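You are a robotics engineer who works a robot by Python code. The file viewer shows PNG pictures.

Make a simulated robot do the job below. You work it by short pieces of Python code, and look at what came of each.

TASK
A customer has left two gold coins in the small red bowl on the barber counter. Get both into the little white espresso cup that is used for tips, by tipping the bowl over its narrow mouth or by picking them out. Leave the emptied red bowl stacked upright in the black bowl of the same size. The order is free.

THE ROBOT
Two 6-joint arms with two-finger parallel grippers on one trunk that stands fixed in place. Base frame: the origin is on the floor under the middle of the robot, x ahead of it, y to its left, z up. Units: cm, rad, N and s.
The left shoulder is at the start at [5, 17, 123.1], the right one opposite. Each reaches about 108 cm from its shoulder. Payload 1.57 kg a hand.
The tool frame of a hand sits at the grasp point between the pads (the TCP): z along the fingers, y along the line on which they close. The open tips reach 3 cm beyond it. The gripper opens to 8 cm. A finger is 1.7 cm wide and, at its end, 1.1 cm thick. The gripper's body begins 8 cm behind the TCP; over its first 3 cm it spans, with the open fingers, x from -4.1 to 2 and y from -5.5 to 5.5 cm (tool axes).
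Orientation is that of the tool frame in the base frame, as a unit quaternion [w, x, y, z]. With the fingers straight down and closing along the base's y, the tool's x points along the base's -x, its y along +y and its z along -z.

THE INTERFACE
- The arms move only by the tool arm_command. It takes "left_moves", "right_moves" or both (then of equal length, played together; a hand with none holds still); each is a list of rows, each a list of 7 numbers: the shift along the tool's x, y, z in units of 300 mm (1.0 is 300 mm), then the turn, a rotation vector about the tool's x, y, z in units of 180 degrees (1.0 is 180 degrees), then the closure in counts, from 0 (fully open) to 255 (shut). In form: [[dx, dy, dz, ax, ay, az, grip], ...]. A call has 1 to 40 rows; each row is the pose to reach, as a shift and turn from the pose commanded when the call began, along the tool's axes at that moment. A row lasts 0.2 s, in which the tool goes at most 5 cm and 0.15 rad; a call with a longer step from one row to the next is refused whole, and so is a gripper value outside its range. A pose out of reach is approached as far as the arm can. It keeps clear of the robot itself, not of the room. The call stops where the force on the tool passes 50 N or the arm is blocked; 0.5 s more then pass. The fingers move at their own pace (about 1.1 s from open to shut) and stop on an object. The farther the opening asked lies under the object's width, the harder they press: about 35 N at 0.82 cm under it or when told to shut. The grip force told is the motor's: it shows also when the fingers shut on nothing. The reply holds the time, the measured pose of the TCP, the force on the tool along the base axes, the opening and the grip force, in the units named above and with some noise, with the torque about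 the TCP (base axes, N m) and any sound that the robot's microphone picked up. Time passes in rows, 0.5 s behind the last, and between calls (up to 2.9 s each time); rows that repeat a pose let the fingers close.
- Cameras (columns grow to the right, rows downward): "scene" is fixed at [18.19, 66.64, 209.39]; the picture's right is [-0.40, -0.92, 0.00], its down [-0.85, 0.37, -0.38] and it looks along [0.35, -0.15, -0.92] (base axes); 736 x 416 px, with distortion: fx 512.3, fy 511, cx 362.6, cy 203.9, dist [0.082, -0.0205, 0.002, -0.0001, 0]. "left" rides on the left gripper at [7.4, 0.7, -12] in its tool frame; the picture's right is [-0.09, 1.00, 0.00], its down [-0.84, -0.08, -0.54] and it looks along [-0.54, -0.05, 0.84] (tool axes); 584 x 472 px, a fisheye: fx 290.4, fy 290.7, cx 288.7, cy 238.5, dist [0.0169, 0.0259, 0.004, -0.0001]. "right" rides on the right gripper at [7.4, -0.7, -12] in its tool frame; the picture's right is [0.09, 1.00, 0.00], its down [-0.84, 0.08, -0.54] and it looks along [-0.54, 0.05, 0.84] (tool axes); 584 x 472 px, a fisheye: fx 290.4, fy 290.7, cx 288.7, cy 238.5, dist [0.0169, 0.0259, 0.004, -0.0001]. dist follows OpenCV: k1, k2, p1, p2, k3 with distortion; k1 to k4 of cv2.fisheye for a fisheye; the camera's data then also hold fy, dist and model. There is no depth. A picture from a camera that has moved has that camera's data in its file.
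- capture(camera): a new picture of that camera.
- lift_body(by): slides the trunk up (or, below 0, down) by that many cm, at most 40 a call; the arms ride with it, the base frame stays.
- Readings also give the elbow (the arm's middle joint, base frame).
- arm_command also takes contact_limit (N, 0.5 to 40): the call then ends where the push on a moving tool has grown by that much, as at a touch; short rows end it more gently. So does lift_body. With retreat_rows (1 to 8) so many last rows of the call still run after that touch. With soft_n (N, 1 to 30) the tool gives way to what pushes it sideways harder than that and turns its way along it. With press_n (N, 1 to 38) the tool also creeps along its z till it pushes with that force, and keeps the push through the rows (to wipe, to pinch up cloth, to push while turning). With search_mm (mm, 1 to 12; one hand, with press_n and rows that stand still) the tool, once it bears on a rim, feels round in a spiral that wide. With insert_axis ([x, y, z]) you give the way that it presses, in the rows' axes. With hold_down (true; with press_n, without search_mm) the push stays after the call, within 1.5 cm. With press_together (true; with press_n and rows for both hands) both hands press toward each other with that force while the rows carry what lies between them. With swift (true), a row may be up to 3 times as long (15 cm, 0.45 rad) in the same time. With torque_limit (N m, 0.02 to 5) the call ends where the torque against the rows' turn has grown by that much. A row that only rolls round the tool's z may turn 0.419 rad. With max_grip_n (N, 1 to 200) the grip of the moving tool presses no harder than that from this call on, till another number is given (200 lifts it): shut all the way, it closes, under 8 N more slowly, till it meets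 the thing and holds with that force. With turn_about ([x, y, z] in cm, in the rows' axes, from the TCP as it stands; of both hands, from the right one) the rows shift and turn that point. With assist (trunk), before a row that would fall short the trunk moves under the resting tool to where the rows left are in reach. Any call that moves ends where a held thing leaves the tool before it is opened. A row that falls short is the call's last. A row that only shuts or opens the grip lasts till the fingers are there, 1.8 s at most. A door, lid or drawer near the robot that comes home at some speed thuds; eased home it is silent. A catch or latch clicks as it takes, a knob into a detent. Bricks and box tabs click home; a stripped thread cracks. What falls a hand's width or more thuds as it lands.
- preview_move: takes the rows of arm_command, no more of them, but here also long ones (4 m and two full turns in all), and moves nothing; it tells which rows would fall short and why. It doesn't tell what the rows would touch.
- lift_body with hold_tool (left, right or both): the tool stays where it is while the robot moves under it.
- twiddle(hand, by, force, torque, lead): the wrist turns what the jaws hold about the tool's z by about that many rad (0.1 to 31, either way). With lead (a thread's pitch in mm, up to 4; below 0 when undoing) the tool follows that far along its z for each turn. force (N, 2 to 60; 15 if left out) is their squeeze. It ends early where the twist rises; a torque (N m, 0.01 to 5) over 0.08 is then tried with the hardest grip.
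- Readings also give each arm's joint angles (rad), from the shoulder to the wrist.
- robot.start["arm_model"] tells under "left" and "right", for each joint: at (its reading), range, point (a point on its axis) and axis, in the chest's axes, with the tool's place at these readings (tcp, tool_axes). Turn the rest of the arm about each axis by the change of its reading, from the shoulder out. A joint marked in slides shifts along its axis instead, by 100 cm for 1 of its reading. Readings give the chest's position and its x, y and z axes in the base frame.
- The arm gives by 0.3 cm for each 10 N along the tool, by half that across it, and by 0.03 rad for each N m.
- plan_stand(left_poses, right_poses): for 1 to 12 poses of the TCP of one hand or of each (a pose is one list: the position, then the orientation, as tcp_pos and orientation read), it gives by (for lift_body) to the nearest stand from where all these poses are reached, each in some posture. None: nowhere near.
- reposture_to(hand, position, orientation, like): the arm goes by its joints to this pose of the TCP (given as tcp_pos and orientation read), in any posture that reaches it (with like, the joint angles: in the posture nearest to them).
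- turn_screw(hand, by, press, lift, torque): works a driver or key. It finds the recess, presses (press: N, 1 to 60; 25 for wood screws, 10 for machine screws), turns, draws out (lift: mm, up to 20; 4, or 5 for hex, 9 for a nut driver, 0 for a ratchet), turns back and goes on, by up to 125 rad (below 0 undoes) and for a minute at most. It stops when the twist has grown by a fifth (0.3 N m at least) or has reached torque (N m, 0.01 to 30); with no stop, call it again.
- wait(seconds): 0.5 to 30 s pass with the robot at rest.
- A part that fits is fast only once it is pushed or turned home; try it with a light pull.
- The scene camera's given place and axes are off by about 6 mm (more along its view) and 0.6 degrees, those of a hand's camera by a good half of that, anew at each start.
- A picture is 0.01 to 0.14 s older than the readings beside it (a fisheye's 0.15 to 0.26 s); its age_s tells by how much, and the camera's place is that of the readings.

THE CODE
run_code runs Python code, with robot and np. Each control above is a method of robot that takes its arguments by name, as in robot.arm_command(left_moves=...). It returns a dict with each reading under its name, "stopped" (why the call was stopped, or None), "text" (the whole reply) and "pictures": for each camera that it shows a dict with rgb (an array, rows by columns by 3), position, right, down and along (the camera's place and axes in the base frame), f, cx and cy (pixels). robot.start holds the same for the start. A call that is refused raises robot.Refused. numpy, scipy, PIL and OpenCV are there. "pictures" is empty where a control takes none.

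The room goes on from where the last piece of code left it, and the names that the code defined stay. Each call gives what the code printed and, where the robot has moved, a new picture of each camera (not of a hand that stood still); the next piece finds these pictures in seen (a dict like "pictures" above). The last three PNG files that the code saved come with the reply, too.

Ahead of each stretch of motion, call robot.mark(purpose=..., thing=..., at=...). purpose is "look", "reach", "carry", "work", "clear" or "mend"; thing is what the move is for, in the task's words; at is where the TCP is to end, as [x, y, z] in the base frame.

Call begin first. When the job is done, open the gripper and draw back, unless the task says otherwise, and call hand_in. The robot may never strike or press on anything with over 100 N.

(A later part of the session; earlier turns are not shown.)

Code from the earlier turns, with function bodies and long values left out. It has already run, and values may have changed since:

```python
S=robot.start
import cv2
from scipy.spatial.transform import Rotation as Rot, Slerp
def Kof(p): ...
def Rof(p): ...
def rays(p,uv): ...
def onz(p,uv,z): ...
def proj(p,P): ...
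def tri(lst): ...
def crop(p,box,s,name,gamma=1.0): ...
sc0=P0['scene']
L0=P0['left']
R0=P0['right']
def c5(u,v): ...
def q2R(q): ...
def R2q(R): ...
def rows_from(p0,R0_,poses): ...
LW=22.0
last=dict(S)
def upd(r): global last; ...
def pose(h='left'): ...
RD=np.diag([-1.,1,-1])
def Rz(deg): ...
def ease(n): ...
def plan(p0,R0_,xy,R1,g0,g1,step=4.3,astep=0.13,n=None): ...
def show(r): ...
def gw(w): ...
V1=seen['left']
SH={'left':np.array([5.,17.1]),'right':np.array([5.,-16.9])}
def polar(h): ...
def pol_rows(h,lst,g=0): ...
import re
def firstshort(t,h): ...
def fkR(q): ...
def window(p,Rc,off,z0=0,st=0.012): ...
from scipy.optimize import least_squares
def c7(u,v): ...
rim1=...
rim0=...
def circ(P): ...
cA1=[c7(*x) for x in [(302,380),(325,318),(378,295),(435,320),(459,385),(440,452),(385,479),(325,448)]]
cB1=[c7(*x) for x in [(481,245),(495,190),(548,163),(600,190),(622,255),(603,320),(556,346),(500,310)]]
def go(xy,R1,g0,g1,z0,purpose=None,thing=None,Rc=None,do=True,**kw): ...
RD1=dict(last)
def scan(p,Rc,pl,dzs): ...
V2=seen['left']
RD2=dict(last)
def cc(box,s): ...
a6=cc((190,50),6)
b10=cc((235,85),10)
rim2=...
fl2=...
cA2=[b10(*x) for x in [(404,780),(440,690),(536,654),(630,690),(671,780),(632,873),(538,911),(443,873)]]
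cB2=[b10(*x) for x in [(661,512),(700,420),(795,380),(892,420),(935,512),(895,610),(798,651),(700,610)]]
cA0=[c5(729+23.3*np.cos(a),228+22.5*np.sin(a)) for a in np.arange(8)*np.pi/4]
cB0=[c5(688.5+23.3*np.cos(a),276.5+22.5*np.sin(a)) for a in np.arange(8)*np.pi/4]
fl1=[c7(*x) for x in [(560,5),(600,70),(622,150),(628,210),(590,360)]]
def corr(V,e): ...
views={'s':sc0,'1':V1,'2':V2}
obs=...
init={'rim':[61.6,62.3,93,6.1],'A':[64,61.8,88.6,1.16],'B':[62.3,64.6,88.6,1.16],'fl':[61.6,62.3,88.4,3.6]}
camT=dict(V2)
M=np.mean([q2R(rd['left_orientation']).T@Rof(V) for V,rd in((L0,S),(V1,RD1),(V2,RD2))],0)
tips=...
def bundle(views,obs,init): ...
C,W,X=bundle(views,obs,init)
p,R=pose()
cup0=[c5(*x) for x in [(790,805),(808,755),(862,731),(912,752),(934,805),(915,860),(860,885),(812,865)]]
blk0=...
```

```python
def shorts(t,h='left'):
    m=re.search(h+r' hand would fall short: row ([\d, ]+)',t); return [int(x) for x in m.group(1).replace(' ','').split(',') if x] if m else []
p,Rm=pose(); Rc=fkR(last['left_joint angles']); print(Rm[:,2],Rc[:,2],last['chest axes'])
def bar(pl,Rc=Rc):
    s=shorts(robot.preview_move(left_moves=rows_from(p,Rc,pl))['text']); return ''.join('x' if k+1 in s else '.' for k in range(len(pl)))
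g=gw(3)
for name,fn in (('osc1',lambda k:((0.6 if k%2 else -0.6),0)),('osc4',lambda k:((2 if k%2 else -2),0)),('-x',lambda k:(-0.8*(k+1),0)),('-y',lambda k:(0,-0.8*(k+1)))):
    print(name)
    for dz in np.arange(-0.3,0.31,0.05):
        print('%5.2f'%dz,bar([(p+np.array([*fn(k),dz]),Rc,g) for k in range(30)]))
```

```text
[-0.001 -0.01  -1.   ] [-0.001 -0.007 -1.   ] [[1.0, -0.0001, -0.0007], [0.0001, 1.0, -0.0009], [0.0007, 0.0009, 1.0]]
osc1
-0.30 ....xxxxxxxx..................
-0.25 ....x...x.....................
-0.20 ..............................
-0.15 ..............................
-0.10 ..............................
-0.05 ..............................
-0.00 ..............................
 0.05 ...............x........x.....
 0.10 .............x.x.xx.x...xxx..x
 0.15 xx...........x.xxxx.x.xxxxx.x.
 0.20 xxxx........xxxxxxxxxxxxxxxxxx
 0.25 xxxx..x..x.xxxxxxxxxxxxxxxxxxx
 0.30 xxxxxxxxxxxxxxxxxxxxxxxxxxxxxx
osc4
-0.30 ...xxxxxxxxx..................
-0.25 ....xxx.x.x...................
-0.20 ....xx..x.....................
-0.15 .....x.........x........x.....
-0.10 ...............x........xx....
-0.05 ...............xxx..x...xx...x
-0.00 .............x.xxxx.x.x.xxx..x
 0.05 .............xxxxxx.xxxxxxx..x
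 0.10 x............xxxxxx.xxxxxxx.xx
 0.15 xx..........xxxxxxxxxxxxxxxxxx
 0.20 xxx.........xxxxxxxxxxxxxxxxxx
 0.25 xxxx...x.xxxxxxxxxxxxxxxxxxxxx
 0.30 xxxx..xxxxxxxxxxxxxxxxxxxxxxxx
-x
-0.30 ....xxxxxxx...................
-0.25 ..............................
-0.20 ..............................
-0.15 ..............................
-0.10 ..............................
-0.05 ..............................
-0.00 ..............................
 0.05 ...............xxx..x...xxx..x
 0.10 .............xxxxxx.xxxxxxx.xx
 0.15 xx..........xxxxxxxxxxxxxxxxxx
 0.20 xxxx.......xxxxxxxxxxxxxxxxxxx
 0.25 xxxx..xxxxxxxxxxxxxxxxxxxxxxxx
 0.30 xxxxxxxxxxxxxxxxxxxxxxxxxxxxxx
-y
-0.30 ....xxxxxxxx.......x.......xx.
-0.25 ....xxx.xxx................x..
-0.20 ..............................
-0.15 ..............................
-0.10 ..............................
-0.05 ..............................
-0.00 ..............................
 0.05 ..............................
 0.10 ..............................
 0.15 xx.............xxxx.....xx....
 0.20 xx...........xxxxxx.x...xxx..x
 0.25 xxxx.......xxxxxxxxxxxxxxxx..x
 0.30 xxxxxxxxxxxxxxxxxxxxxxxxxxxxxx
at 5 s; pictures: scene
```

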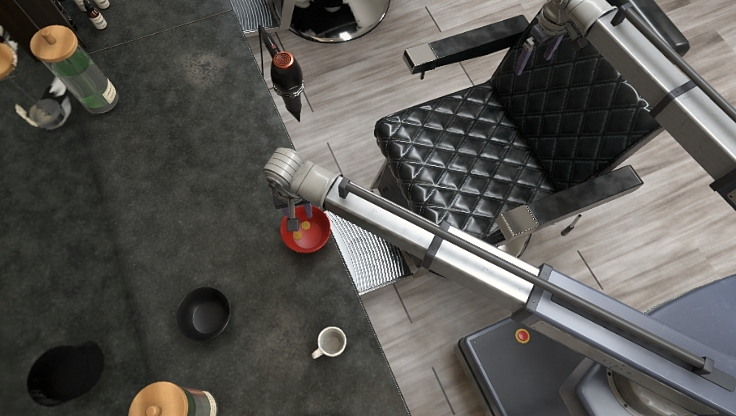

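```python
sil=[c7(*x) for x in [(77,10),(68,130),(78,230),(105,325),(150,420),(210,505),(270,560)]]
cx,cy,zr,RB=C['rim']
def prof(d,a,b): return RB-a*d-b*d**2
def f(x):
    res=[]
    for uv in sil:
        ds=np.linspace(0,4.9,99); P=np.array([onz(W['1'],[uv],zr-d)[0] for d in ds])
        res.append((np.hypot(P[:,0]-cx,P[:,1]-cy)-prof(ds,*x)).min())
    return np.r_[res,0.15*(prof(4.6,*x)-3.95)]
s=least_squares(f,[0.15,0.07]); print(s.x,s.fun); PA,PB=s.x
def ik(p,R):
    w=p-LW*R[:,2]; d=w[:2]-SH['left']; a=np.arctan2(d[1],d[0]); z=Rz(-np.degrees(a))@R[:,2]
    q5=np.arcsin(z[0])-np.pi/2; q4=np.arctan2(-z[1],-z[2])
    M=fkR([a,0,0,0,q4,q5,0]).T@R; q6=-np.arctan2(M[1,0],M[0,0]); e=(np.hypot(*d)-40)/200
    return np.array([a,0,e,e,q4,q5,q6]),w
print(ik(*pose()),last['left_joint angles'])
def grip_pose(az,beta,lean,dep=0.45,back=1.7):
    az,beta,lean=np.radians([az,beta,lean])
    er=np.array([np.cos(az),np.sin(az),0]); t=np.array([np.sin(az),-np.cos(az),0]); ez=np.array([0,0,1.])
    n=er*np.cos(lean)-ez*np.sin(lean); dn=-ez*np.cos(lean)-er*np.sin(lean)
    z=dn*np.cos(beta)+t*np.sin(beta); x=t*np.cos(beta)-dn*np.sin(beta); y=np.cross(z,x)
    c=np.array([cx,cy,zr])+er*(RB-0.28)+dn*dep
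    return c-(3-back)*z,np.c_[x,y,z]
pg,Rg=grip_pose(235,58,12); print(pg,Rg,ik(pg,Rg))
wg=pg-LW*Rg[:,2]; d=np.array([cx,cy,zr])-wg; print(d,np.degrees(np.arctan2(d[1],d[0])))
print('jar',onz(W['s'],[(205,402)],88),onz(W['s'],[(158,405)],112))
```

```text
[0.123 0.055] [ 0.054  0.005 -0.005 -0.007  0.008  0.01  -0.069  0.066]
(array([ 0.66 ,  0.   ,  0.169,  0.169,  0.007, -1.578, -0.873]), array([ 63.243,  62.339, 122.949])) [0.66, 0.0, 0.155, 0.183, 0.005, -1.576, -0.871]
[59.166 56.713 93.16 ] [[-0.535  0.561 -0.631]
 [ 0.16   0.801  0.577]
 [ 0.83   0.208 -0.518]] (array([ 0.377,  0.   ,  0.166,  0.166, -0.977, -1.955, -1.077]), array([ 73.058,  44.027, 104.564]))
[-11.415  18.147 -11.637] 122.17258797471796
jar [[34.533 96.183 88.   ]] [[ 34.15   97.813 112.   ]]
at 5 s; pictures: none, as the robot has not moved
```

```python
pg,Rg=grip_pose(220,58,12); qg,wg=ik(pg,Rg); print(pg,qg,wg)
cB=np.array([cx,cy,zr]); wB=wg-cB; print(wB,np.degrees(np.arctan2(-wB[1],-wB[0])))
def u2(a): return np.array([np.cos(np.radians(a)),np.sin(np.radians(a)),0])
def Rbowl(th,Pi,lam): return Rot.from_rotvec(u2(Pi+90)*np.radians(th)).as_matrix()@Rz(Pi-lam)
cup=np.array([34.4,66.2,94.])
for Pi in (150,160,170):
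  print(Pi)
  for th in (0,30,60,70,80,90,100,110,120,130):
    Rb=Rbowl(th,Pi,108); w=cup+Rb@(wB-6*u2(108)); R=Rb@Rg
    print('  ',th,*ik(w+LW*R[:,2],R))
for yw in (0,10,20):
    Rb=Rz(yw); w=np.array([51.8,90.2,94.5])+Rb@wB; R=Rb@Rg; print('stack',yw,*ik(w+LW*R[:,2],R))
print('cup bearing',np.arctan2(66.2-17,34.4-5))
```

```text
[57.837 57.541 93.16 ] [ 0.372  0.     0.138  0.138 -1.017 -1.739 -1.222] [ 67.973  41.69  104.564]
[  6.33  -20.483  11.637] 107.172587974718
150
   0 [ 0.585  0.     0.118  0.118 -0.894 -2.167 -0.901] [ 58.006  52.214 105.637]
   30 [ 0.727  0.     0.1    0.1   -0.402 -1.927 -0.89 ] [ 49.783  56.961 117.796]
   60 [ 0.967  0.     0.085  0.085  0.053 -1.784 -1.109] [ 37.398  64.112 123.579]
   70 [ 1.058  0.     0.085  0.085  0.208 -1.79  -1.202] [ 32.902  66.708 123.762]
   80 [ 1.148  0.     0.086  0.086  0.362 -1.825 -1.288] [ 28.446  69.28  123.04 ]
   90 [ 1.233  0.     0.09   0.09   0.516 -1.884 -1.357] [ 24.167  71.75  121.436]
   100 [ 1.31   0.     0.095  0.095  0.671 -1.959 -1.401] [ 20.194  74.044 118.999]
   110 [ 1.376  0.     0.101  0.101  0.832 -2.04  -1.415] [ 16.648  76.091 115.802]
   120 [ 1.43   0.     0.107  0.107  1.005 -2.12  -1.397] [ 13.637  77.83  111.942]
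   130 [ 1.47   0.     0.112  0.112  1.193 -2.187 -1.347] [ 11.252  79.207 107.537]
160
   0 [ 0.621  0.     0.139  0.139 -0.825 -2.272 -0.788] [ 60.076  56.525 105.637]
   30 [ 0.746  0.     0.114  0.114 -0.343 -1.983 -0.734] [ 51.154  59.773 117.796]
   60 [ 0.968  0.     0.089  0.089  0.09  -1.772 -0.932] [ 37.715  64.664 123.579]
   70 [ 1.057  0.     0.083  0.083  0.243 -1.751 -1.027] [ 32.836  66.44  123.762]
   80 [ 1.148  0.     0.08   0.08   0.399 -1.76  -1.121] [ 28.002  68.199 123.04 ]
   90 [ 1.236  0.     0.079  0.079  0.557 -1.796 -1.204] [ 23.359  69.889 121.436]
   100 [ 1.318  0.     0.081  0.081  0.716 -1.852 -1.265] [ 19.048  71.458 118.999]
   110 [ 1.39   0.     0.083  0.083  0.878 -1.919 -1.301] [ 15.2    72.859 115.802]
   120 [ 1.45   0.     0.087  0.087  1.047 -1.988 -1.307] [ 11.933  74.048 111.942]
   130 [ 1.496  0.     0.09   0.09   1.225 -2.048 -1.285] [  9.345  74.99  107.537]
170
   0 [ 0.663  0.     0.158  0.158 -0.737 -2.366 -0.659] [ 61.366  61.131 105.637]
   30 [ 0.771  0.     0.128  0.128 -0.277 -2.029 -0.576] [ 52.016  62.78  117.796]
   60 [ 0.971  0.     0.092  0.092  0.123 -1.754 -0.758] [ 37.931  65.263 123.579]
   70 [ 1.055  0.     0.082  0.082  0.27  -1.706 -0.854] [ 32.818  66.165 123.762]
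   80 [ 1.143  0.     0.074  0.074  0.424 -1.688 -0.955] [ 27.752  67.058 123.04 ]
   90 [ 1.232  0.     0.069  0.069  0.584 -1.699 -1.051] [ 22.886  67.916 121.436]
   100 [ 1.317  0.     0.067  0.067  0.745 -1.735 -1.132] [ 18.368  68.712 118.999]
   110 [ 1.394  0.     0.066  0.066  0.909 -1.786 -1.19 ] [ 14.336  69.423 115.802]
   120 [ 1.46   0.     0.066  0.066  1.076 -1.844 -1.222] [ 10.911  70.027 111.942]
   130 [ 1.511  0.     0.068  0.068  1.248 -1.897 -1.228] [  8.199  70.506 107.537]
stack 0 [ 0.781  0.     0.174  0.174 -1.016 -1.39  -1.436] [ 58.13   69.717 106.137]
stack 10 [ 0.762  0.     0.191  0.191 -1.026 -1.555 -1.335] [ 61.59   71.127 106.137]
stack 20 [ 0.753  0.     0.21   0.21  -1.02  -1.712 -1.239] [ 64.754  73.117 106.137]
cup bearing 1.0321721567318463
at 5 s; pictures: none, as the robot has not moved
```

```python
p,R=pose(); hw=(p-LW*R[:,2])[2]
tp=pg+np.array([0,0,hw-wg[2]]); print(tp)
robot.mark(purpose='reach',thing='red bowl',at=[float(x) for x in pg])
try:
    r=upd(robot.reposture_to(hand='left',position=[float(x) for x in tp],orientation=[float(x) for x in R2q(Rg)],like=[float(x) for x in qg])); show(r)
    p,R=pose(); print(p-tp,Rot.from_matrix(R@Rg.T).as_rotvec())
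except robot.Refused as e: print('refused',e)
```

```text
[ 57.837  57.541 111.545]
stopped None
time_s 7.5
left_tcp_pos [57.86, 57.51, 111.46]
left_orientation [-0.399, 0.32, 0.81, 0.286]
left_contact_force [0.4, -0.5, -0.6]
left_moment [-0.03, 0.0, -0.02]
left_grip_width 3.06
left_grasp_force 0.0
left_joint angles [0.374, 0.0, 0.124, 0.152, -1.018, -1.74, -1.222]
right_tcp_pos [78.71, -8.21, 101.01]
right_contact_force [0.2, -0.5, -0.4]
chest position [0.09, 0.11, 122.95]
[ 0.023 -0.031 -0.085] [0.001 0.    0.004]
at 8 s; pictures: scene, left
```

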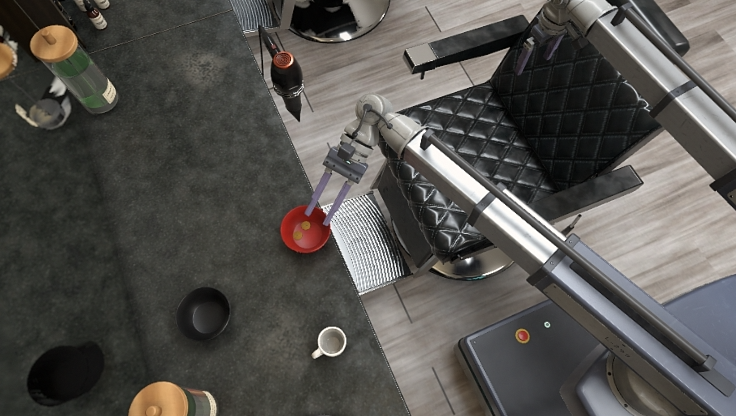

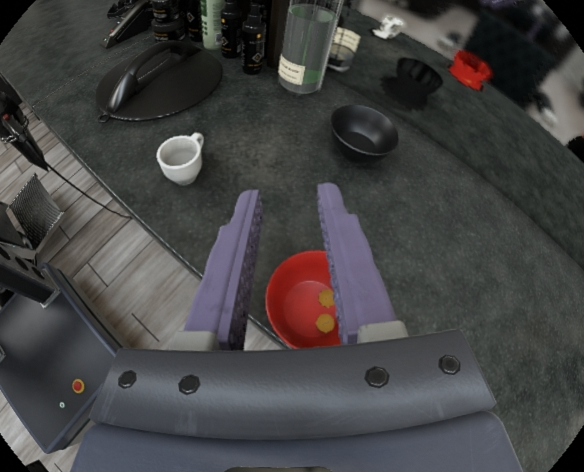

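```python
V3=seen['left']; RD3=dict(last)
crop(V3,(145,120,215,195),12,'a.png',1.0)
crop(V3,(320,95,410,175),10,'b.png',0.6)
R1=robot.capture(camera='right')['pictures']['right']
sift=cv2.SIFT_create(contrastThreshold=0.01)
def gray(V): return cv2.createCLAHE(3.0).apply(cv2.cvtColor(V['rgb'],cv2.COLOR_RGB2GRAY))
k0,d0=sift.detectAndCompute(gray(R0),None);k1,d1=sift.detectAndCompute(gray(R1),None)
pts=[]
for m,n in cv2.BFMatcher().knnMatch(d0,d1,k=2):
    a,b=np.array(k0[m.queryIdx].pt),np.array(k1[m.trainIdx].pt)
    if m.distance<0.8*n.distance and np.linalg.norm(a-b)>8:
        P,e=tri([(R0,a),(R1,b)])
        if np.abs(e).max()<1.5 and 50<P[0]<105 and -45<P[1]<5 and 40<P[2]<110: pts.append(P)
pts=np.array(pts); print(pts[np.argsort(pts[:,1])].round(1).tolist())
print('lid',onz(corr(V3,X[:6]),[(98,100),(150,120),(222,75),(170,42)],89))
```

```text
[[88.1, -33.6, 92.6], [76.7, -32.9, 92.8], [75.7, -32.5, 91.7], [74.5, -32.3, 92.4], [86.1, -32.2, 90.8], [88.9, -32.0, 92.6], [80.0, -32.0, 92.6], [75.2, -31.9, 92.4], [85.7, -31.7, 92.2], [72.4, -31.4, 91.5], [77.5, -31.3, 92.1], [77.5, -31.3, 92.1], [76.8, -31.1, 92.3], [69.4, -30.6, 91.7], [85.5, -30.6, 91.8], [81.2, -30.2, 90.9], [69.2, -30.2, 90.9], [76.1, -30.1, 91.4], [76.2, -29.9, 91.0], [78.6, -29.9, 91.1], [76.7, -29.8, 90.7], [69.3, -29.8, 90.1], [86.3, -29.8, 90.7], [79.8, -29.7, 91.0], [77.4, -29.7, 90.7], [79.0, -29.7, 90.6], [84.7, -29.7, 90.6], [68.3, -29.6, 90.4], [77.1, -29.6, 90.5], [68.5, -29.5, 90.3], [68.5, -29.5, 90.3], [75.7, -29.5, 90.6], [79.5, -29.5, 90.7], [79.5, -29.5, 90.7], [77.4, -29.5, 90.5], [77.4, -29.5, 90.5], [76.1, -29.4, 90.4], [76.6, -29.3, 89.9], [79.4, -29.3, 90.2], [79.8, -29.1, 89.7], [78.4, -29.1, 89.8], [77.8, -29.1, 90.1], [79.9, -29.1, 88.3], [69.8, -29.1, 89.1], [71.2, -29.0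, 89.1], [76.2, -29.0, 89.3], [75.8, -28.9, 88.7], [83.5, -28.9, 88.9], [74.5, -28.8, 89.6], [74.5, -28.8, 88.9], [73.7, -28.6, 88.3], [69.6, -28.6, 88.7], [75.5, -28.6, 88.3], [76.1, -28.6, 89.0], [70.8, -28.6, 87.9], [80.5, -28.5, 87.8], [79.0, -28.4, 88.5], [81.0, -28.4, 88.1], [81.0, -28.4, 88.1], [73.7, -28.3, 86.5], [75.8, -28.3, 88.1], [75.4, -28.2, 87.5], [75.0, -28.1, 87.1], [74.2, -28.0, 86.5], [71.3, -27.9, 86.7], [73.7, -27.9, 85.9], [80.0, -27.8, 86.9], [81.1, -27.8, 85.7], [81.6, -27.7, 85.3], [71.7, -27.5, 85.6], [71.0, -27.5, 84.4], [74.3, -27.2, 84.4], [72.5, -27.2, 84.4], [73.8, -27.2, 83.5], [77.5, -27.1, 80.7], [79.1, -27.0, 83.1], [81.9, -27.0, 84.3], [77.4, -26.8, 81.2], [71.3, -26.6, 82.6], [74.2, -26.6, 83.0], [78.3, -26.1, 81.2], [77.4, -26.0, 81.0], [77.4, -26.0, 81.0], [66.8, -25.8, 80.8], [70.2, -25.7, 79.4], [78.2, -25.7, 79.9], [78.2, -25.7, 79.9], [67.6, -25.6, 79.1], [78.7, -25.5, 80.0], [69.3, -25.4, 78.7], [79.2, -25.0, 77.4], [76.9, -24.9, 78.1], [77.4, -24.9, 78.5], [85.6, -24.8, 77.7], [78.4, -24.8, 77.8], [79.8, -24.7, 76.8], [66.3, -24.7, 76.6], [81.3, -24.6, 77.5], [79.1, -24.5, 76.9], [67.7, -24.4, 77.2], [67.7, -24.4, 77.2], [76.7, -24.4, 77.3], [70.5, -24.4, 76.4], [68.0, -24.3, 77.1], [72.9, -24.3, 77.5], [71.8, -23.8, 74.8], [72.3, -23.6, 73.6], [82.0, -23.6, 73.9], [80.9, -23.5, 74.6], [82.8, -23.5, 74.0], [65.5, -23.4, 73.8], [73.7, -23.3, 73.1], [72.1, -23.2, 72.1], [71.7, -23.1, 71.6], [81.8, -23.0, 72.8], [73.1, -23.0, 72.8], [82.8, -22.8, 72.0], [72.0, -22.6, 71.4], [75.5, -22.5, 70.5], [85.4, -22.2, 69.3], [66.4, -22.1, 70.0], [70.6, -22.0, 69.4], [70.1, -21.8, 68.8], [70.1, -21.8, 68.8], [87.8, -21.7, 68.8], [86.6, -21.1, 66.8], [68.6, -21.1, 66.6], [77.8, -21.1, 66.5], [77.8, -21.1, 66.5], [78.5, -20.8, 65.3], [80.0,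 -20.2, 63.7], [89.0, -19.9, 61.1], [82.3, -19.8, 61.9], [77.5, -19.7, 59.8], [80.4, -19.6, 61.2], [75.4, -19.0, 99.3], [86.9, -18.1, 94.0], [64.5, -17.0, 53.9], [69.8, -16.6, 52.8], [77.6, -16.4, 52.4], [63.3, -15.7, 53.1], [59.4, -11.3, 53.1], [68.9, -10.4, 53.2], [101.9, -8.9, 52.6], [98.9, -8.1, 51.1], [102.0, -2.0, 48.7], [73.8, -1.1, 51.8], [82.2, 1.2, 54.0], [73.2, 2.6, 54.1]]
lid [[ 6.064 66.616 89.   ]
 [21.084 69.673 89.   ]
 [21.086 87.895 89.   ]
 [-0.51  90.591 89.   ]]
at 8 s; pictures: a.png, b.png
```

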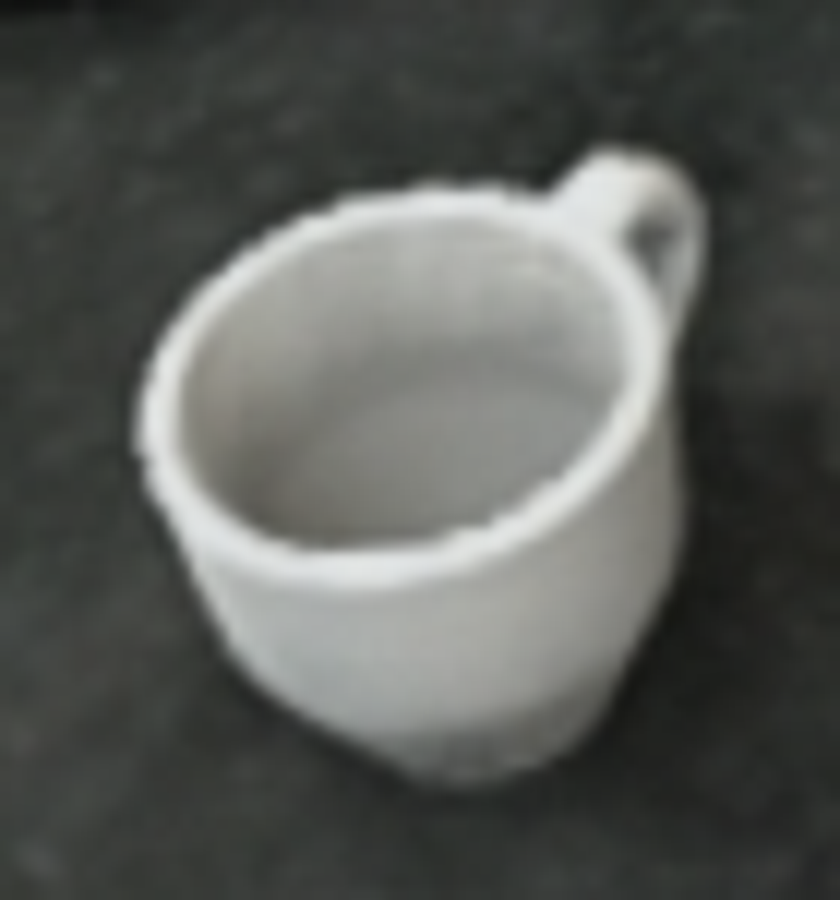

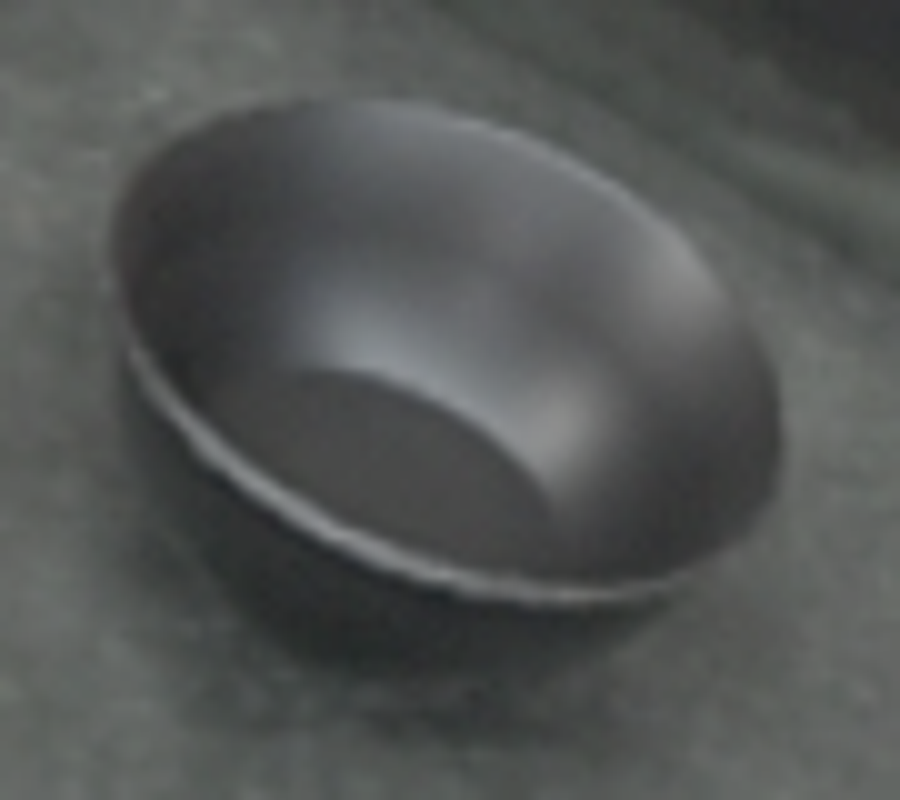

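```python
a12=cc((145,120),12); b10=cc((320,95),10)
cup3=[a12(*x) for x in [(133,425),(160,345),(230,262),(330,203),(440,183),(530,195),(640,275),(672,345),(650,435),(570,515),(470,570),(360,592),(250,577),(170,515)]]
blk3=[b10(*x) for x in [(108,250),(135,175),(220,118),(340,97),(480,118),(620,182),(720,280),(775,380),(782,460),(745,535),(660,592),(560,604),(420,585),(280,520),(170,425),(122,335)]]
views['3']=V3; obs+=[('cup','s',cup0),('cup','3',cup3),('blk','3',blk3),('blk','s',blk0)]
init.update(cup=[34.4,66.2,94,3.2],blk=[51.8,90.2,93,6.1])
C,W,X=bundle(views,obs,init)
print(circ(onz(W['3'],blk3,C['rim'][2])))
p,R=pose()
robot.mark(purpose='reach',thing='red bowl',at=[float(x) for x in pg])
r=upd(robot.lift_body(by=float(pg[2]-p[2]))); show(r)
```

```text
cost 35.8768064994688 217 hand [ 0.049  0.055  0.346 -0.012 -0.007  0.004] scene [ 0.376 -0.158 -0.749 -0.002  0.003  0.   ] [0.129 0.026]
rim [61.763 62.134 92.732  6.126]
A [64.172 61.618 88.341  1.177]
B [62.554 64.446 88.218  1.165]
fl [61.772 62.088 88.155  3.646]
cup [34.573 66.144 92.745  3.24 ]
blk [52.106 90.396 92.283  6.072]
[52.232 89.862  6.02   0.119]
stopped None
time_s 10.2
left_tcp_pos [57.92, 57.52, 93.31]
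left_orientation [-0.399, 0.321, 0.81, 0.286]
left_contact_force [-0.2, -0.3, 0.0]
left_moment [-0.02, -0.03, -0.04]
left_grip_width 3.06
left_grasp_force 0.1
left_joint angles [0.374, 0.0, 0.124, 0.152, -1.018, -1.74, -1.222]
right_tcp_pos [78.72, -8.28, 82.71]
right_contact_force [-0.8, 0.2, 0.4]
chest position [0.18, 0.04, 104.66]
at 10 s; pictures: scene, right, left
```

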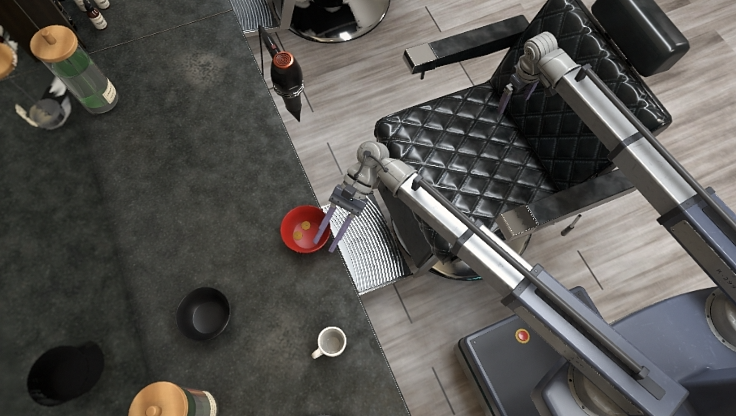

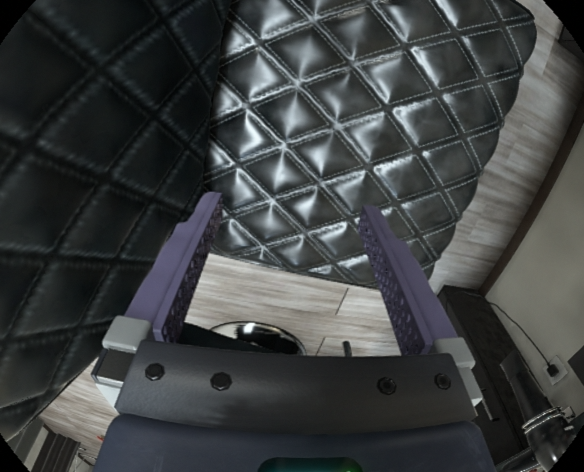

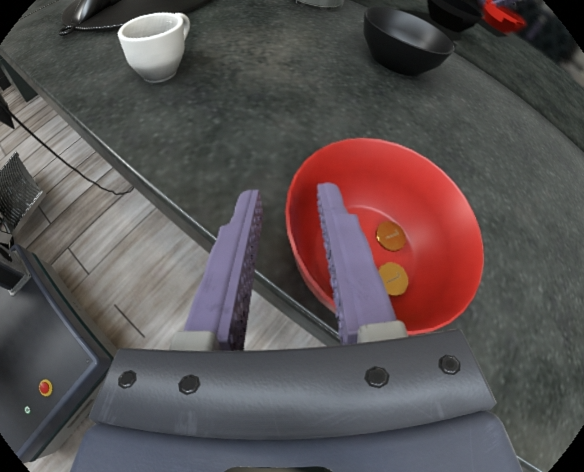

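```python
V4=seen['left']; RD4=dict(last)
crop(V4,(270,125,500,345),5,'a.png',1.0)
crop(V4,(105,0,200,90),10,'b.png',1.3)
crop(V4,(350,0,465,85),9,'c.png',0.6)
from scipy.ndimage import map_coordinates, gaussian_filter1d
def redness(V):
    a=V['rgb'].astype(float); return a[...,0]
def edge_pts(V,cen,Rb,rad,img,span=6,n=72,keep=None):
    a=np.arange(n)*2*np.pi/n; ring=np.c_[np.cos(a),np.sin(a),0*a]@Rb.T
    uv=proj(V,cen+rad*ring); tg=np.roll(uv,-1,0)-np.roll(uv,1,0); nr=np.c_[tg[:,1],-tg[:,0]]; nr/=np.linalg.norm(nr,axis=1)[:,None]
    nr*=np.sign(((uv-uv.mean(0))*nr).sum(1))[:,None]; out=[]; s=np.arange(-span,span+.01,.2); rgb=V['rgb'].astype(float)
    for u,nn in zip(uv,nr):
        q=u+s[:,None]*nn
        if q.min()<4 or q[:,0].max()>img.shape[1]-5 or q[:,1].max()>img.shape[0]-5: continue
        g=gaussian_filter1d(map_coordinates(img,[q[:,1],q[:,0]],order=1),3,order=1); k=g.argmin(); e=q[k]
        i=np.round(e-2.5*nn).astype(int); o=np.round(e+3.5*nn).astype(int); ci,co=rgb[i[1],i[0]],rgb[o[1],o[0]]
        if ci[0]>1.5*ci[1] and ci[0]>80 and co[0]<1.3*co[1] and g[k]<-3 and (keep is None or keep(e)): out.append(tuple(e))
    return out
nog=lambda e:e[1]<325 and not(300<e[0]<410 and e[1]>235)
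rim4=edge_pts(corr(V4,X[:6]),C['rim'][:3],np.eye(3),C['rim'][3],redness(V4),keep=nog); print(len(rim4))
rim3=edge_pts(corr(V3,X[:6]),C['rim'][:3],np.eye(3),C['rim'][3],redness(V3),keep=lambda e:e[0]<322 and e[1]<343); print(len(rim3))
views['4']=V4; obs+=[('rim','4',rim4[::2]),('rim','3',rim3[::2])]
C,W,X=bundle(views,obs,init)
p,R=pose()
for x,z in ((0,1.3),(-.85,3),(.85,3)):
    q=p+R@np.array([x,0,z])-C['rim'][:3]; print(x,z,np.hypot(*q[:2]),q[2])
```

```text
55
30
cost 48.345367148241806 266 hand [ 0.081  0.138  0.605 -0.005 -0.009  0.004] scene [ 0.161 -0.044 -0.06  -0.001  0.005 -0.001] [0.088 0.02 ]
rim [61.836 62.06  92.623  6.108]
A [64.215 61.548 88.236  1.172]
B [62.602 64.367 88.125  1.16 ]
fl [61.816 62.017 88.077  3.629]
cup [34.703 66.099 93.153  3.208]
blk [51.95  90.043 92.75   6.005]
0 1.3 5.779440212319267 0.013277181827788809
-0.85 3 5.56086390638707 -1.5728419337342672
0.85 3 6.093961964293161 -0.1620502229903451
at 10 s; pictures: a.png, b.png, c.png
```

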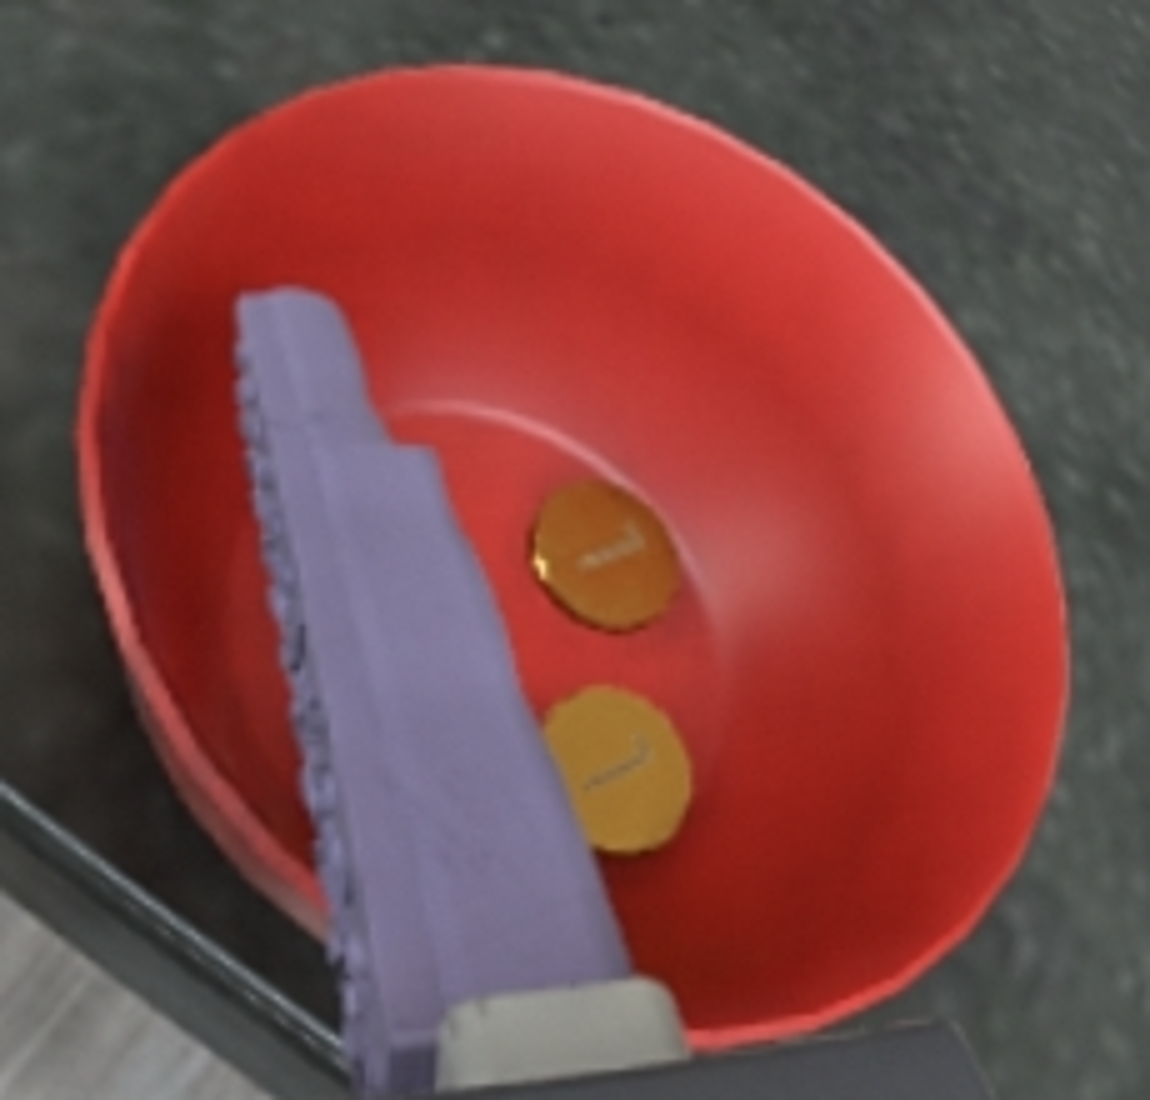

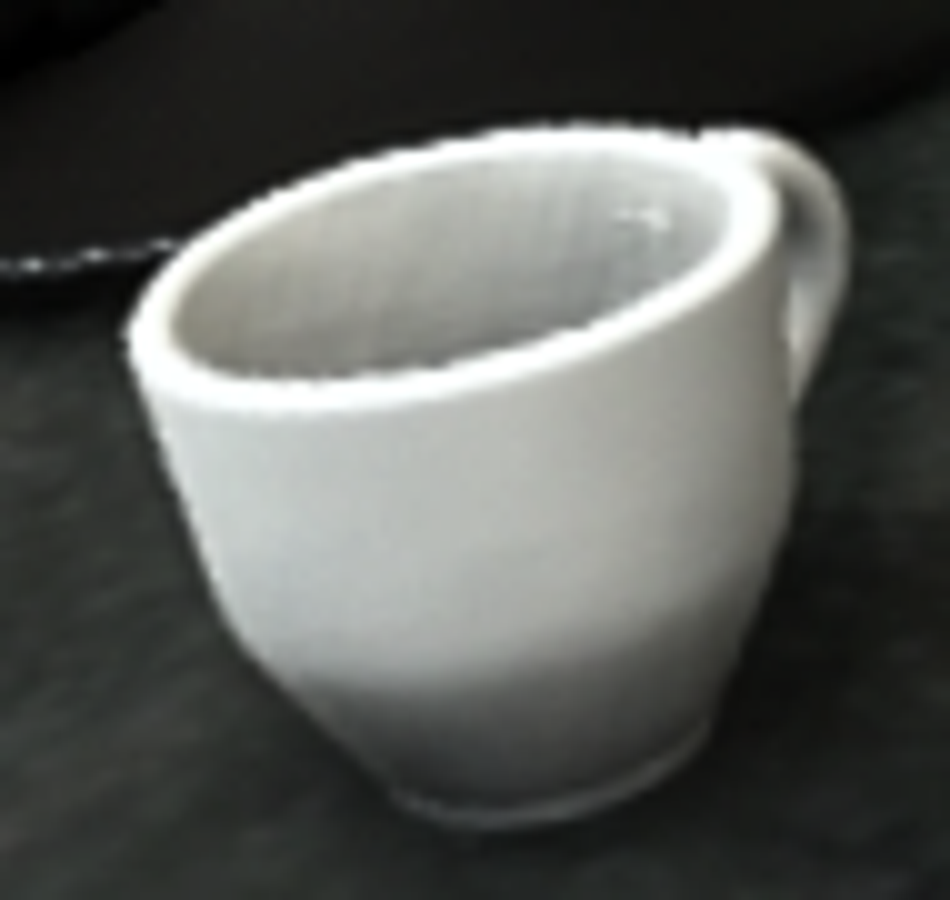

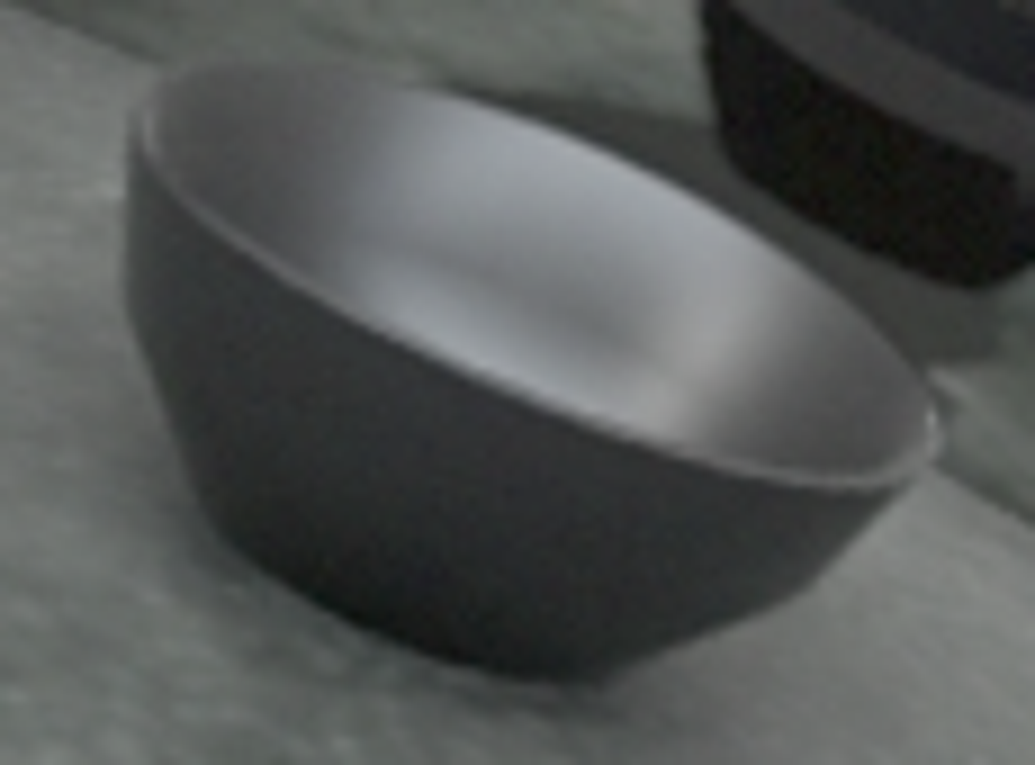

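```python
b10=cc((105,0),10); c9=cc((350,0),9)
cup4=[b10(*x) for x in [(127,335),(160,265),(250,205),(380,155),(520,127),(620,123),(770,180),(779,220),(740,280),(620,345),(470,393),(320,413),(200,405),(145,378)]]
blk4=[c9(*x) for x in [(130,125),(160,75),(260,55),(420,87),(580,143),(740,232),(860,325),(930,400),(940,440),(905,480),(820,492),(660,455),(480,385),(300,295),(180,205)]]
obs+=[('cup','4',cup4),('blk','4',blk4)]
obs=[o for o in obs if o[:2]!=('blk','s')]
C,W,X=bundle(views,obs,init)
p,R=pose(); q=p+R@np.array([0,0,1.3])-C['rim'][:3]; print(np.hypot(*q[:2]),q[2])
dz=float(np.clip(-0.55-q[2],-0.8,-0.3)); print(dz)
robot.mark(purpose='reach',thing='red bowl',at=[float(p[0]),float(p[1]),float(p[2]+dz)])
r=upd(robot.lift_body(by=dz)); print(r['left_tcp_pos'],r['left_contact_force'])
r=upd(robot.arm_command(left_moves=[[0,0,0,0,0,0,255]])); show(r)
```

```text
cost 55.28053193707118 284 hand [ 0.036  0.074  0.635 -0.009 -0.006  0.004] scene [ 0.114 -0.071  0.393 -0.001  0.005 -0.002] [0.08  0.011]
rim [61.87  62.043 92.614  6.103]
A [64.262 61.537 88.234  1.171]
B [62.647 64.35  88.121  1.159]
fl [61.868 62.003 88.064  3.627]
cup [34.843 66.027 93.185  3.196]
blk [51.925 90.341 92.422  6.088]
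5.7955625318215205 0.022351570621665928
-0.572351570621666
[57.85, 57.64, 92.64] [-0.2, 0.4, -0.1]
stopped None
time_s 11.8
left_tcp_pos [57.74, 57.6, 92.71]
left_orientation [-0.398, 0.318, 0.811, 0.287]
left_contact_force [0.1, 0.7, 5.0]
left_moment [0.05, -0.13, 0.03]
left_grip_width 0.85
left_grasp_force 34.9
left_joint angles [0.374, 0.0, 0.124, 0.152, -1.019, -1.738, -1.218]
right_tcp_pos [78.66, -8.26, 82.2]
right_contact_force [0.0, -0.1, -0.3]
chest position [0.15, 0.0, 104.23]
left_mean force [0.4, 0.4, 1.66]
right_mean force [-0.05, -0.03, -0.09]
left joints allow a turn about the tool's z of [1.745, -4.189]
at 12 s; pictures: scene, right, left
```

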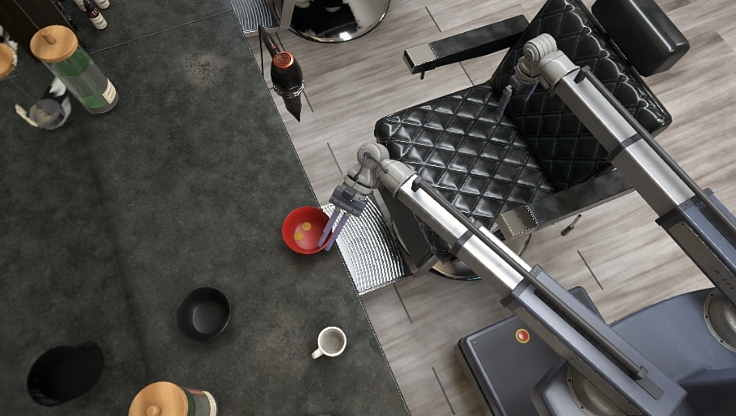

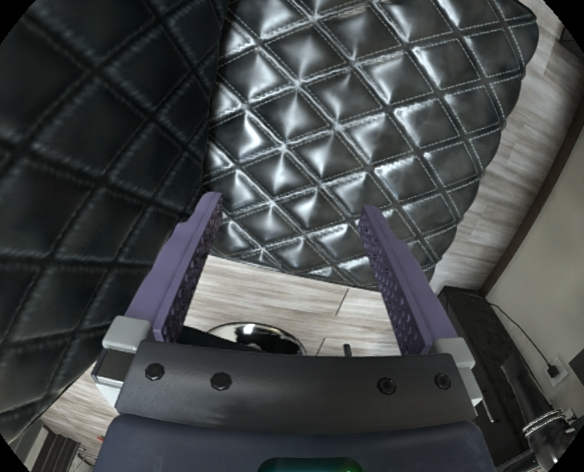

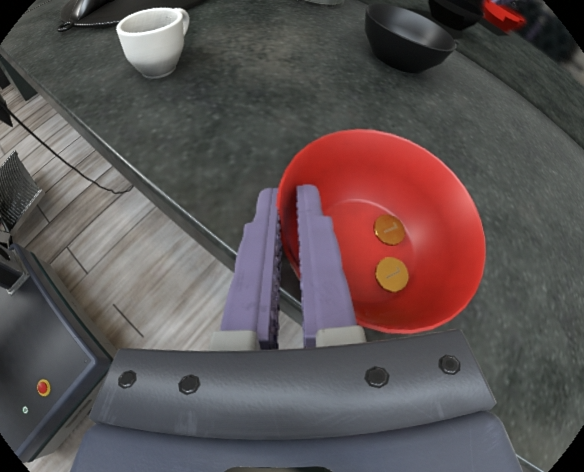

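```python
RB=6.1
def fit_bowl(V,c0,R0b,keep,span=12):
    c,Rb=c0.copy(),R0b.copy()
    for sp in (span,6,3):
        e=edge_pts(V,c,Rb,RB,redness(V),span=sp,n=120,keep=keep); d=rays(V,e); o=np.array(V['position'])
        def f(x):
            Rn=Rb@Rot.from_rotvec([x[3],x[4],0]).as_matrix(); n=Rn[:,2]; cc_=c+x[:3]
            P=o+d*(((cc_-o)@n)/(d@n))[:,None]; return np.linalg.norm(P-cc_,axis=1)-RB
        s=least_squares(f,np.zeros(5),loss='soft_l1',f_scale=0.03); c=c+s.x[:3]; Rb=Rb@Rot.from_rotvec([*s.x[3:],0]).as_matrix()
    print('fit',len(e),np.std(s.fun)); return c,Rb
def toolcam(V):
    T=corr(camT,X[:6]); T['rgb']=V['rgb']; return T
nog2=lambda e:e[1]<328 and not(e[0]<372 and e[1]>186)
p,R=pose(); V5=seen['left']
cT,RT=fit_bowl(toolcam(V5),R.T@(C['rim'][:3]-p),R.T,nog2); print(p+R@cT,(R@RT)[:,2])
cup=C['cup'][:3].copy()
def outer(d): return np.interp(d,[0,2.3,4.8],[6.1,5.5,3.7])
dd,aa=np.meshgrid(np.linspace(0,4.8,33),np.linspace(0,2*np.pi,180)); SURF=np.c_[(outer(dd)*np.cos(aa)).ravel(),(outer(dd)*np.sin(aa)).ravel(),-dd.ravel()]
def pour_pose(th,hw,back,Pi=170,lam=108,side=0):
    Rb=Rbowl(th,Pi,lam); Rt=Rb@RT.T
    lipT=cT+RT@(5.95*u2(lam)); xy=cup-back*u2(Pi)+side*u2(Pi+90)
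    pt=xy-Rt@lipT; pt[2]=hw+LW*Rt[2,2]; return pt,Rt
def state(pt,Rt):
    Rb=Rt@RT; c=pt+Rt@cT; P=c+SURF@Rb.T; rr=np.hypot(*(P[:,:2]-cup[:2]).T)
    m=(rr>2.7)&(rr<3.4); gap=(P[m,2].min()-cup[2]) if m.any() else 99
    n=Rb[:,2]; dn=np.array([0,0,-1.])+n*n[2]; dn/=np.linalg.norm(dn)
    return dict(tilt=round(float(np.degrees(np.arccos(n[2]))),1),lip=(c+5.95*dn-cup).round(2),gap=round(float(gap),2),low=round(float(P[:,2].min()),1))
for th in range(50,125,5): print(th,state(*pour_pose(th,123.2,1.0)))
hw0=(p-LW*R[:,2])[2]
HW=123.2+0.6-min(state(*pour_pose(th,123.2,1.0))['gap'] for th in range(66,100,2)); print(hw0,HW)
robot.mark(purpose='carry',thing='red bowl with the two coins, to the espresso cup',at=[float(x) for x in pour_pose(60,HW,1.0)[0]])
r=upd(robot.lift_body(by=float(HW-hw0))); show(r)
```

```text
fit 82 0.011049709149997936
[61.345 61.854 92.867] [-0.021 -0.028  0.999]
50 {'tilt': 50.0, 'lip': array([ 0.98, -0.17,  1.96]), 'gap': 0.8, 'low': 93.8}
55 {'tilt': 55.0, 'lip': array([ 0.98, -0.17,  1.34]), 'gap': 0.39, 'low': 93.6}
60 {'tilt': 60.0, 'lip': array([ 0.98, -0.17,  0.94]), 'gap': 0.19, 'low': 93.4}
65 {'tilt': 65.0, 'lip': array([ 0.98, -0.17,  0.76]), 'gap': 0.2, 'low': 93.4}
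70 {'tilt': 70.0, 'lip': array([ 0.98, -0.17,  0.8 ]), 'gap': 0.44, 'low': 93.6}
75 {'tilt': 75.0, 'lip': array([ 0.98, -0.17,  1.07]), 'gap': 0.91, 'low': 94.1}
80 {'tilt': 80.0, 'lip': array([ 0.98, -0.17,  1.55]), 'gap': 1.56, 'low': 94.6}
85 {'tilt': 85.0, 'lip': array([ 0.98, -0.17,  2.25]), 'gap': 2.41, 'low': 95.3}
90 {'tilt': 90.0, 'lip': array([ 0.98, -0.17,  3.17]), 'gap': 3.47, 'low': 96.2}
95 {'tilt': 95.0, 'lip': array([ 0.98, -0.17,  4.29]), 'gap': 4.69, 'low': 97.3}
100 {'tilt': 100.0, 'lip': array([ 0.98, -0.17,  5.6 ]), 'gap': 6.0, 'low': 98.6}
105 {'tilt': 105.0, 'lip': array([ 0.98, -0.17,  7.1 ]), 'gap': 7.5, 'low': 100.1}
110 {'tilt': 110.0, 'lip': array([ 0.98, -0.17,  8.77]), 'gap': 9.19, 'low': 101.8}
115 {'tilt': 115.0, 'lip': array([ 0.98, -0.17, 10.61]), 'gap': 11.01, 'low': 103.7}
120 {'tilt': 120.0, 'lip': array([ 0.98, -0.17, 12.59]), 'gap': 12.98, 'low': 105.6}
104.11193954090461 123.57
stopped the held thing left the tool; the commanded pose is now the measured one
time_s 14.0
left_tcp_pos [57.87, 57.55, 105.84]
left_orientation [-0.405, 0.32, 0.806, 0.291]
left_contact_force [0.1, 0.5, -1.2]
left_moment [-0.02, 0.03, 0.02]
left_grip_width 0.01
left_grasp_force 23.7
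left_joint angles [0.372, 0.0, 0.124, 0.152, -1.035, -1.744, -1.223]
right_tcp_pos [78.79, -8.23, 94.87]
right_contact_force [0.2, 0.4, -0.4]
chest position [0.11, 0.13, 116.86]
at 14 s; pictures: scene, right, left
```

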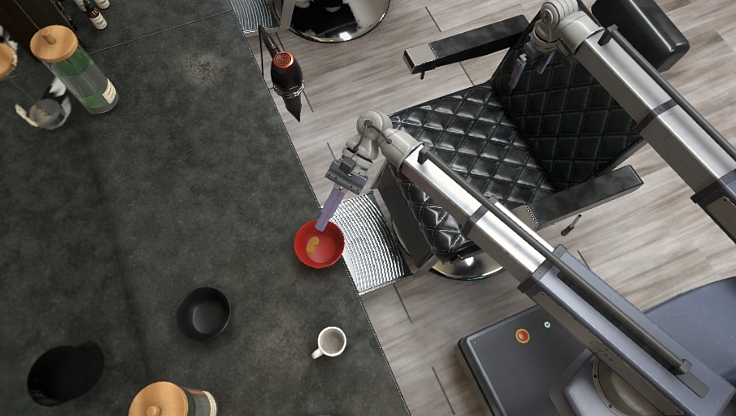

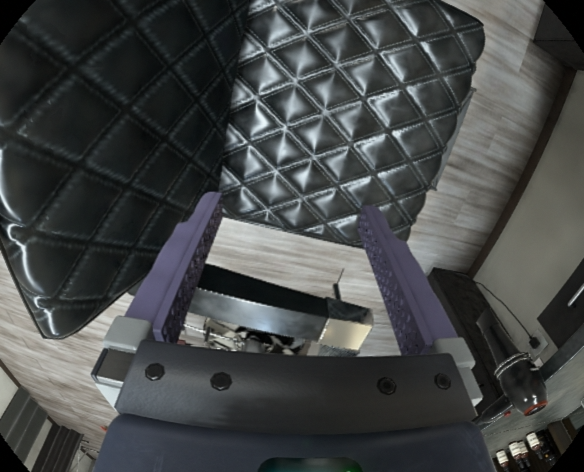

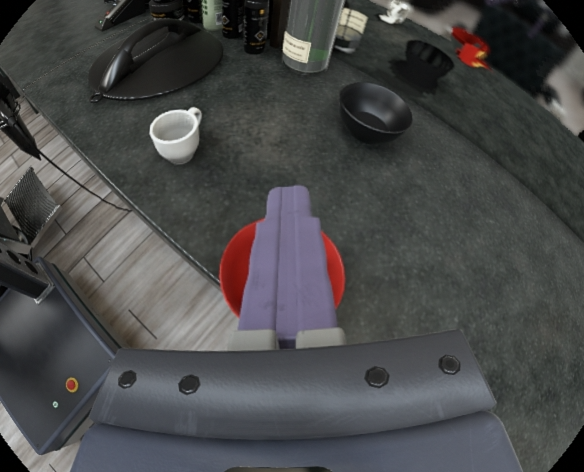

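```python
print(r['text'])
V6=robot.capture(camera='left')['pictures']['left']; sc2=robot.capture(camera='scene')['pictures']['scene']
crop(sc2,(280,205,360,285),12,'a.png',0.9)
crop(V6,(200,200,360,360),6,'b.png',0.9)
crop(V5,(240,160,360,300),8,'c.png',0.9)
c6,R6=fit_bowl(corr(V6,X[:6]),np.array([57.5,60.3,92.6]),np.eye(3),lambda e:e[0]<240 or e[0]>333); print(c6,R6[:,2])
Ws=corr(sc2,X[6:12])
e=edge_pts(Ws,np.array([57.5,60.3,92.6]),np.eye(3),6.1,redness(sc2)-sc2['rgb'][...,1],span=4); print(len(e),circ(onz(Ws,e,92.6)))
```

```text
time_s: 14.0
left_tcp_pos: [57.87, 57.55, 105.84]
left_orientation: [-0.405, 0.32, 0.806, 0.291]
left_contact_force: [0.1, 0.5, -1.2]
left_moment: [-0.02, 0.03, 0.02]
left_grip_width: 0.01
left_grasp_force: 23.7
left_joint angles: [0.372, 0.0, 0.124, 0.152, -1.035, -1.744, -1.223]
left_elbow: [58.81, 37.94, 117.06]
right_tcp_pos: [78.79, -8.23, 94.87]
right_orientation: [0.0, -0.06, 0.998, -0.002]
right_contact_force: [0.2, 0.4, -0.4]
right_moment: [-0.03, 0.03, 0.01]
right_grip_width: 8.0
right_grasp_force: 0.1
right_joint angles: [-0.119, 0.0, 0.154, 0.188, -0.003, -1.569, -0.002]
right_elbow: [68.79, -9.53, 117.11]
trunk travel left (down, up): [-67.8, 29.2]
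chest position: [0.11, 0.13, 116.86]
chest axes: [[1.0, 0.0, -0.0015], [0.0, 1.0, -0.0007], [0.0015, 0.0007, 1.0]]
stopped: the held thing left the tool; the commanded pose is now the measured one
fit 44 0.0203596062005753
[57.185 60.679 91.58 ] [ 0.068 -0.052  0.996]
66 [57.112 60.346  6.06   0.044]
at 14 s; pictures: a.png, b.png, c.png
```

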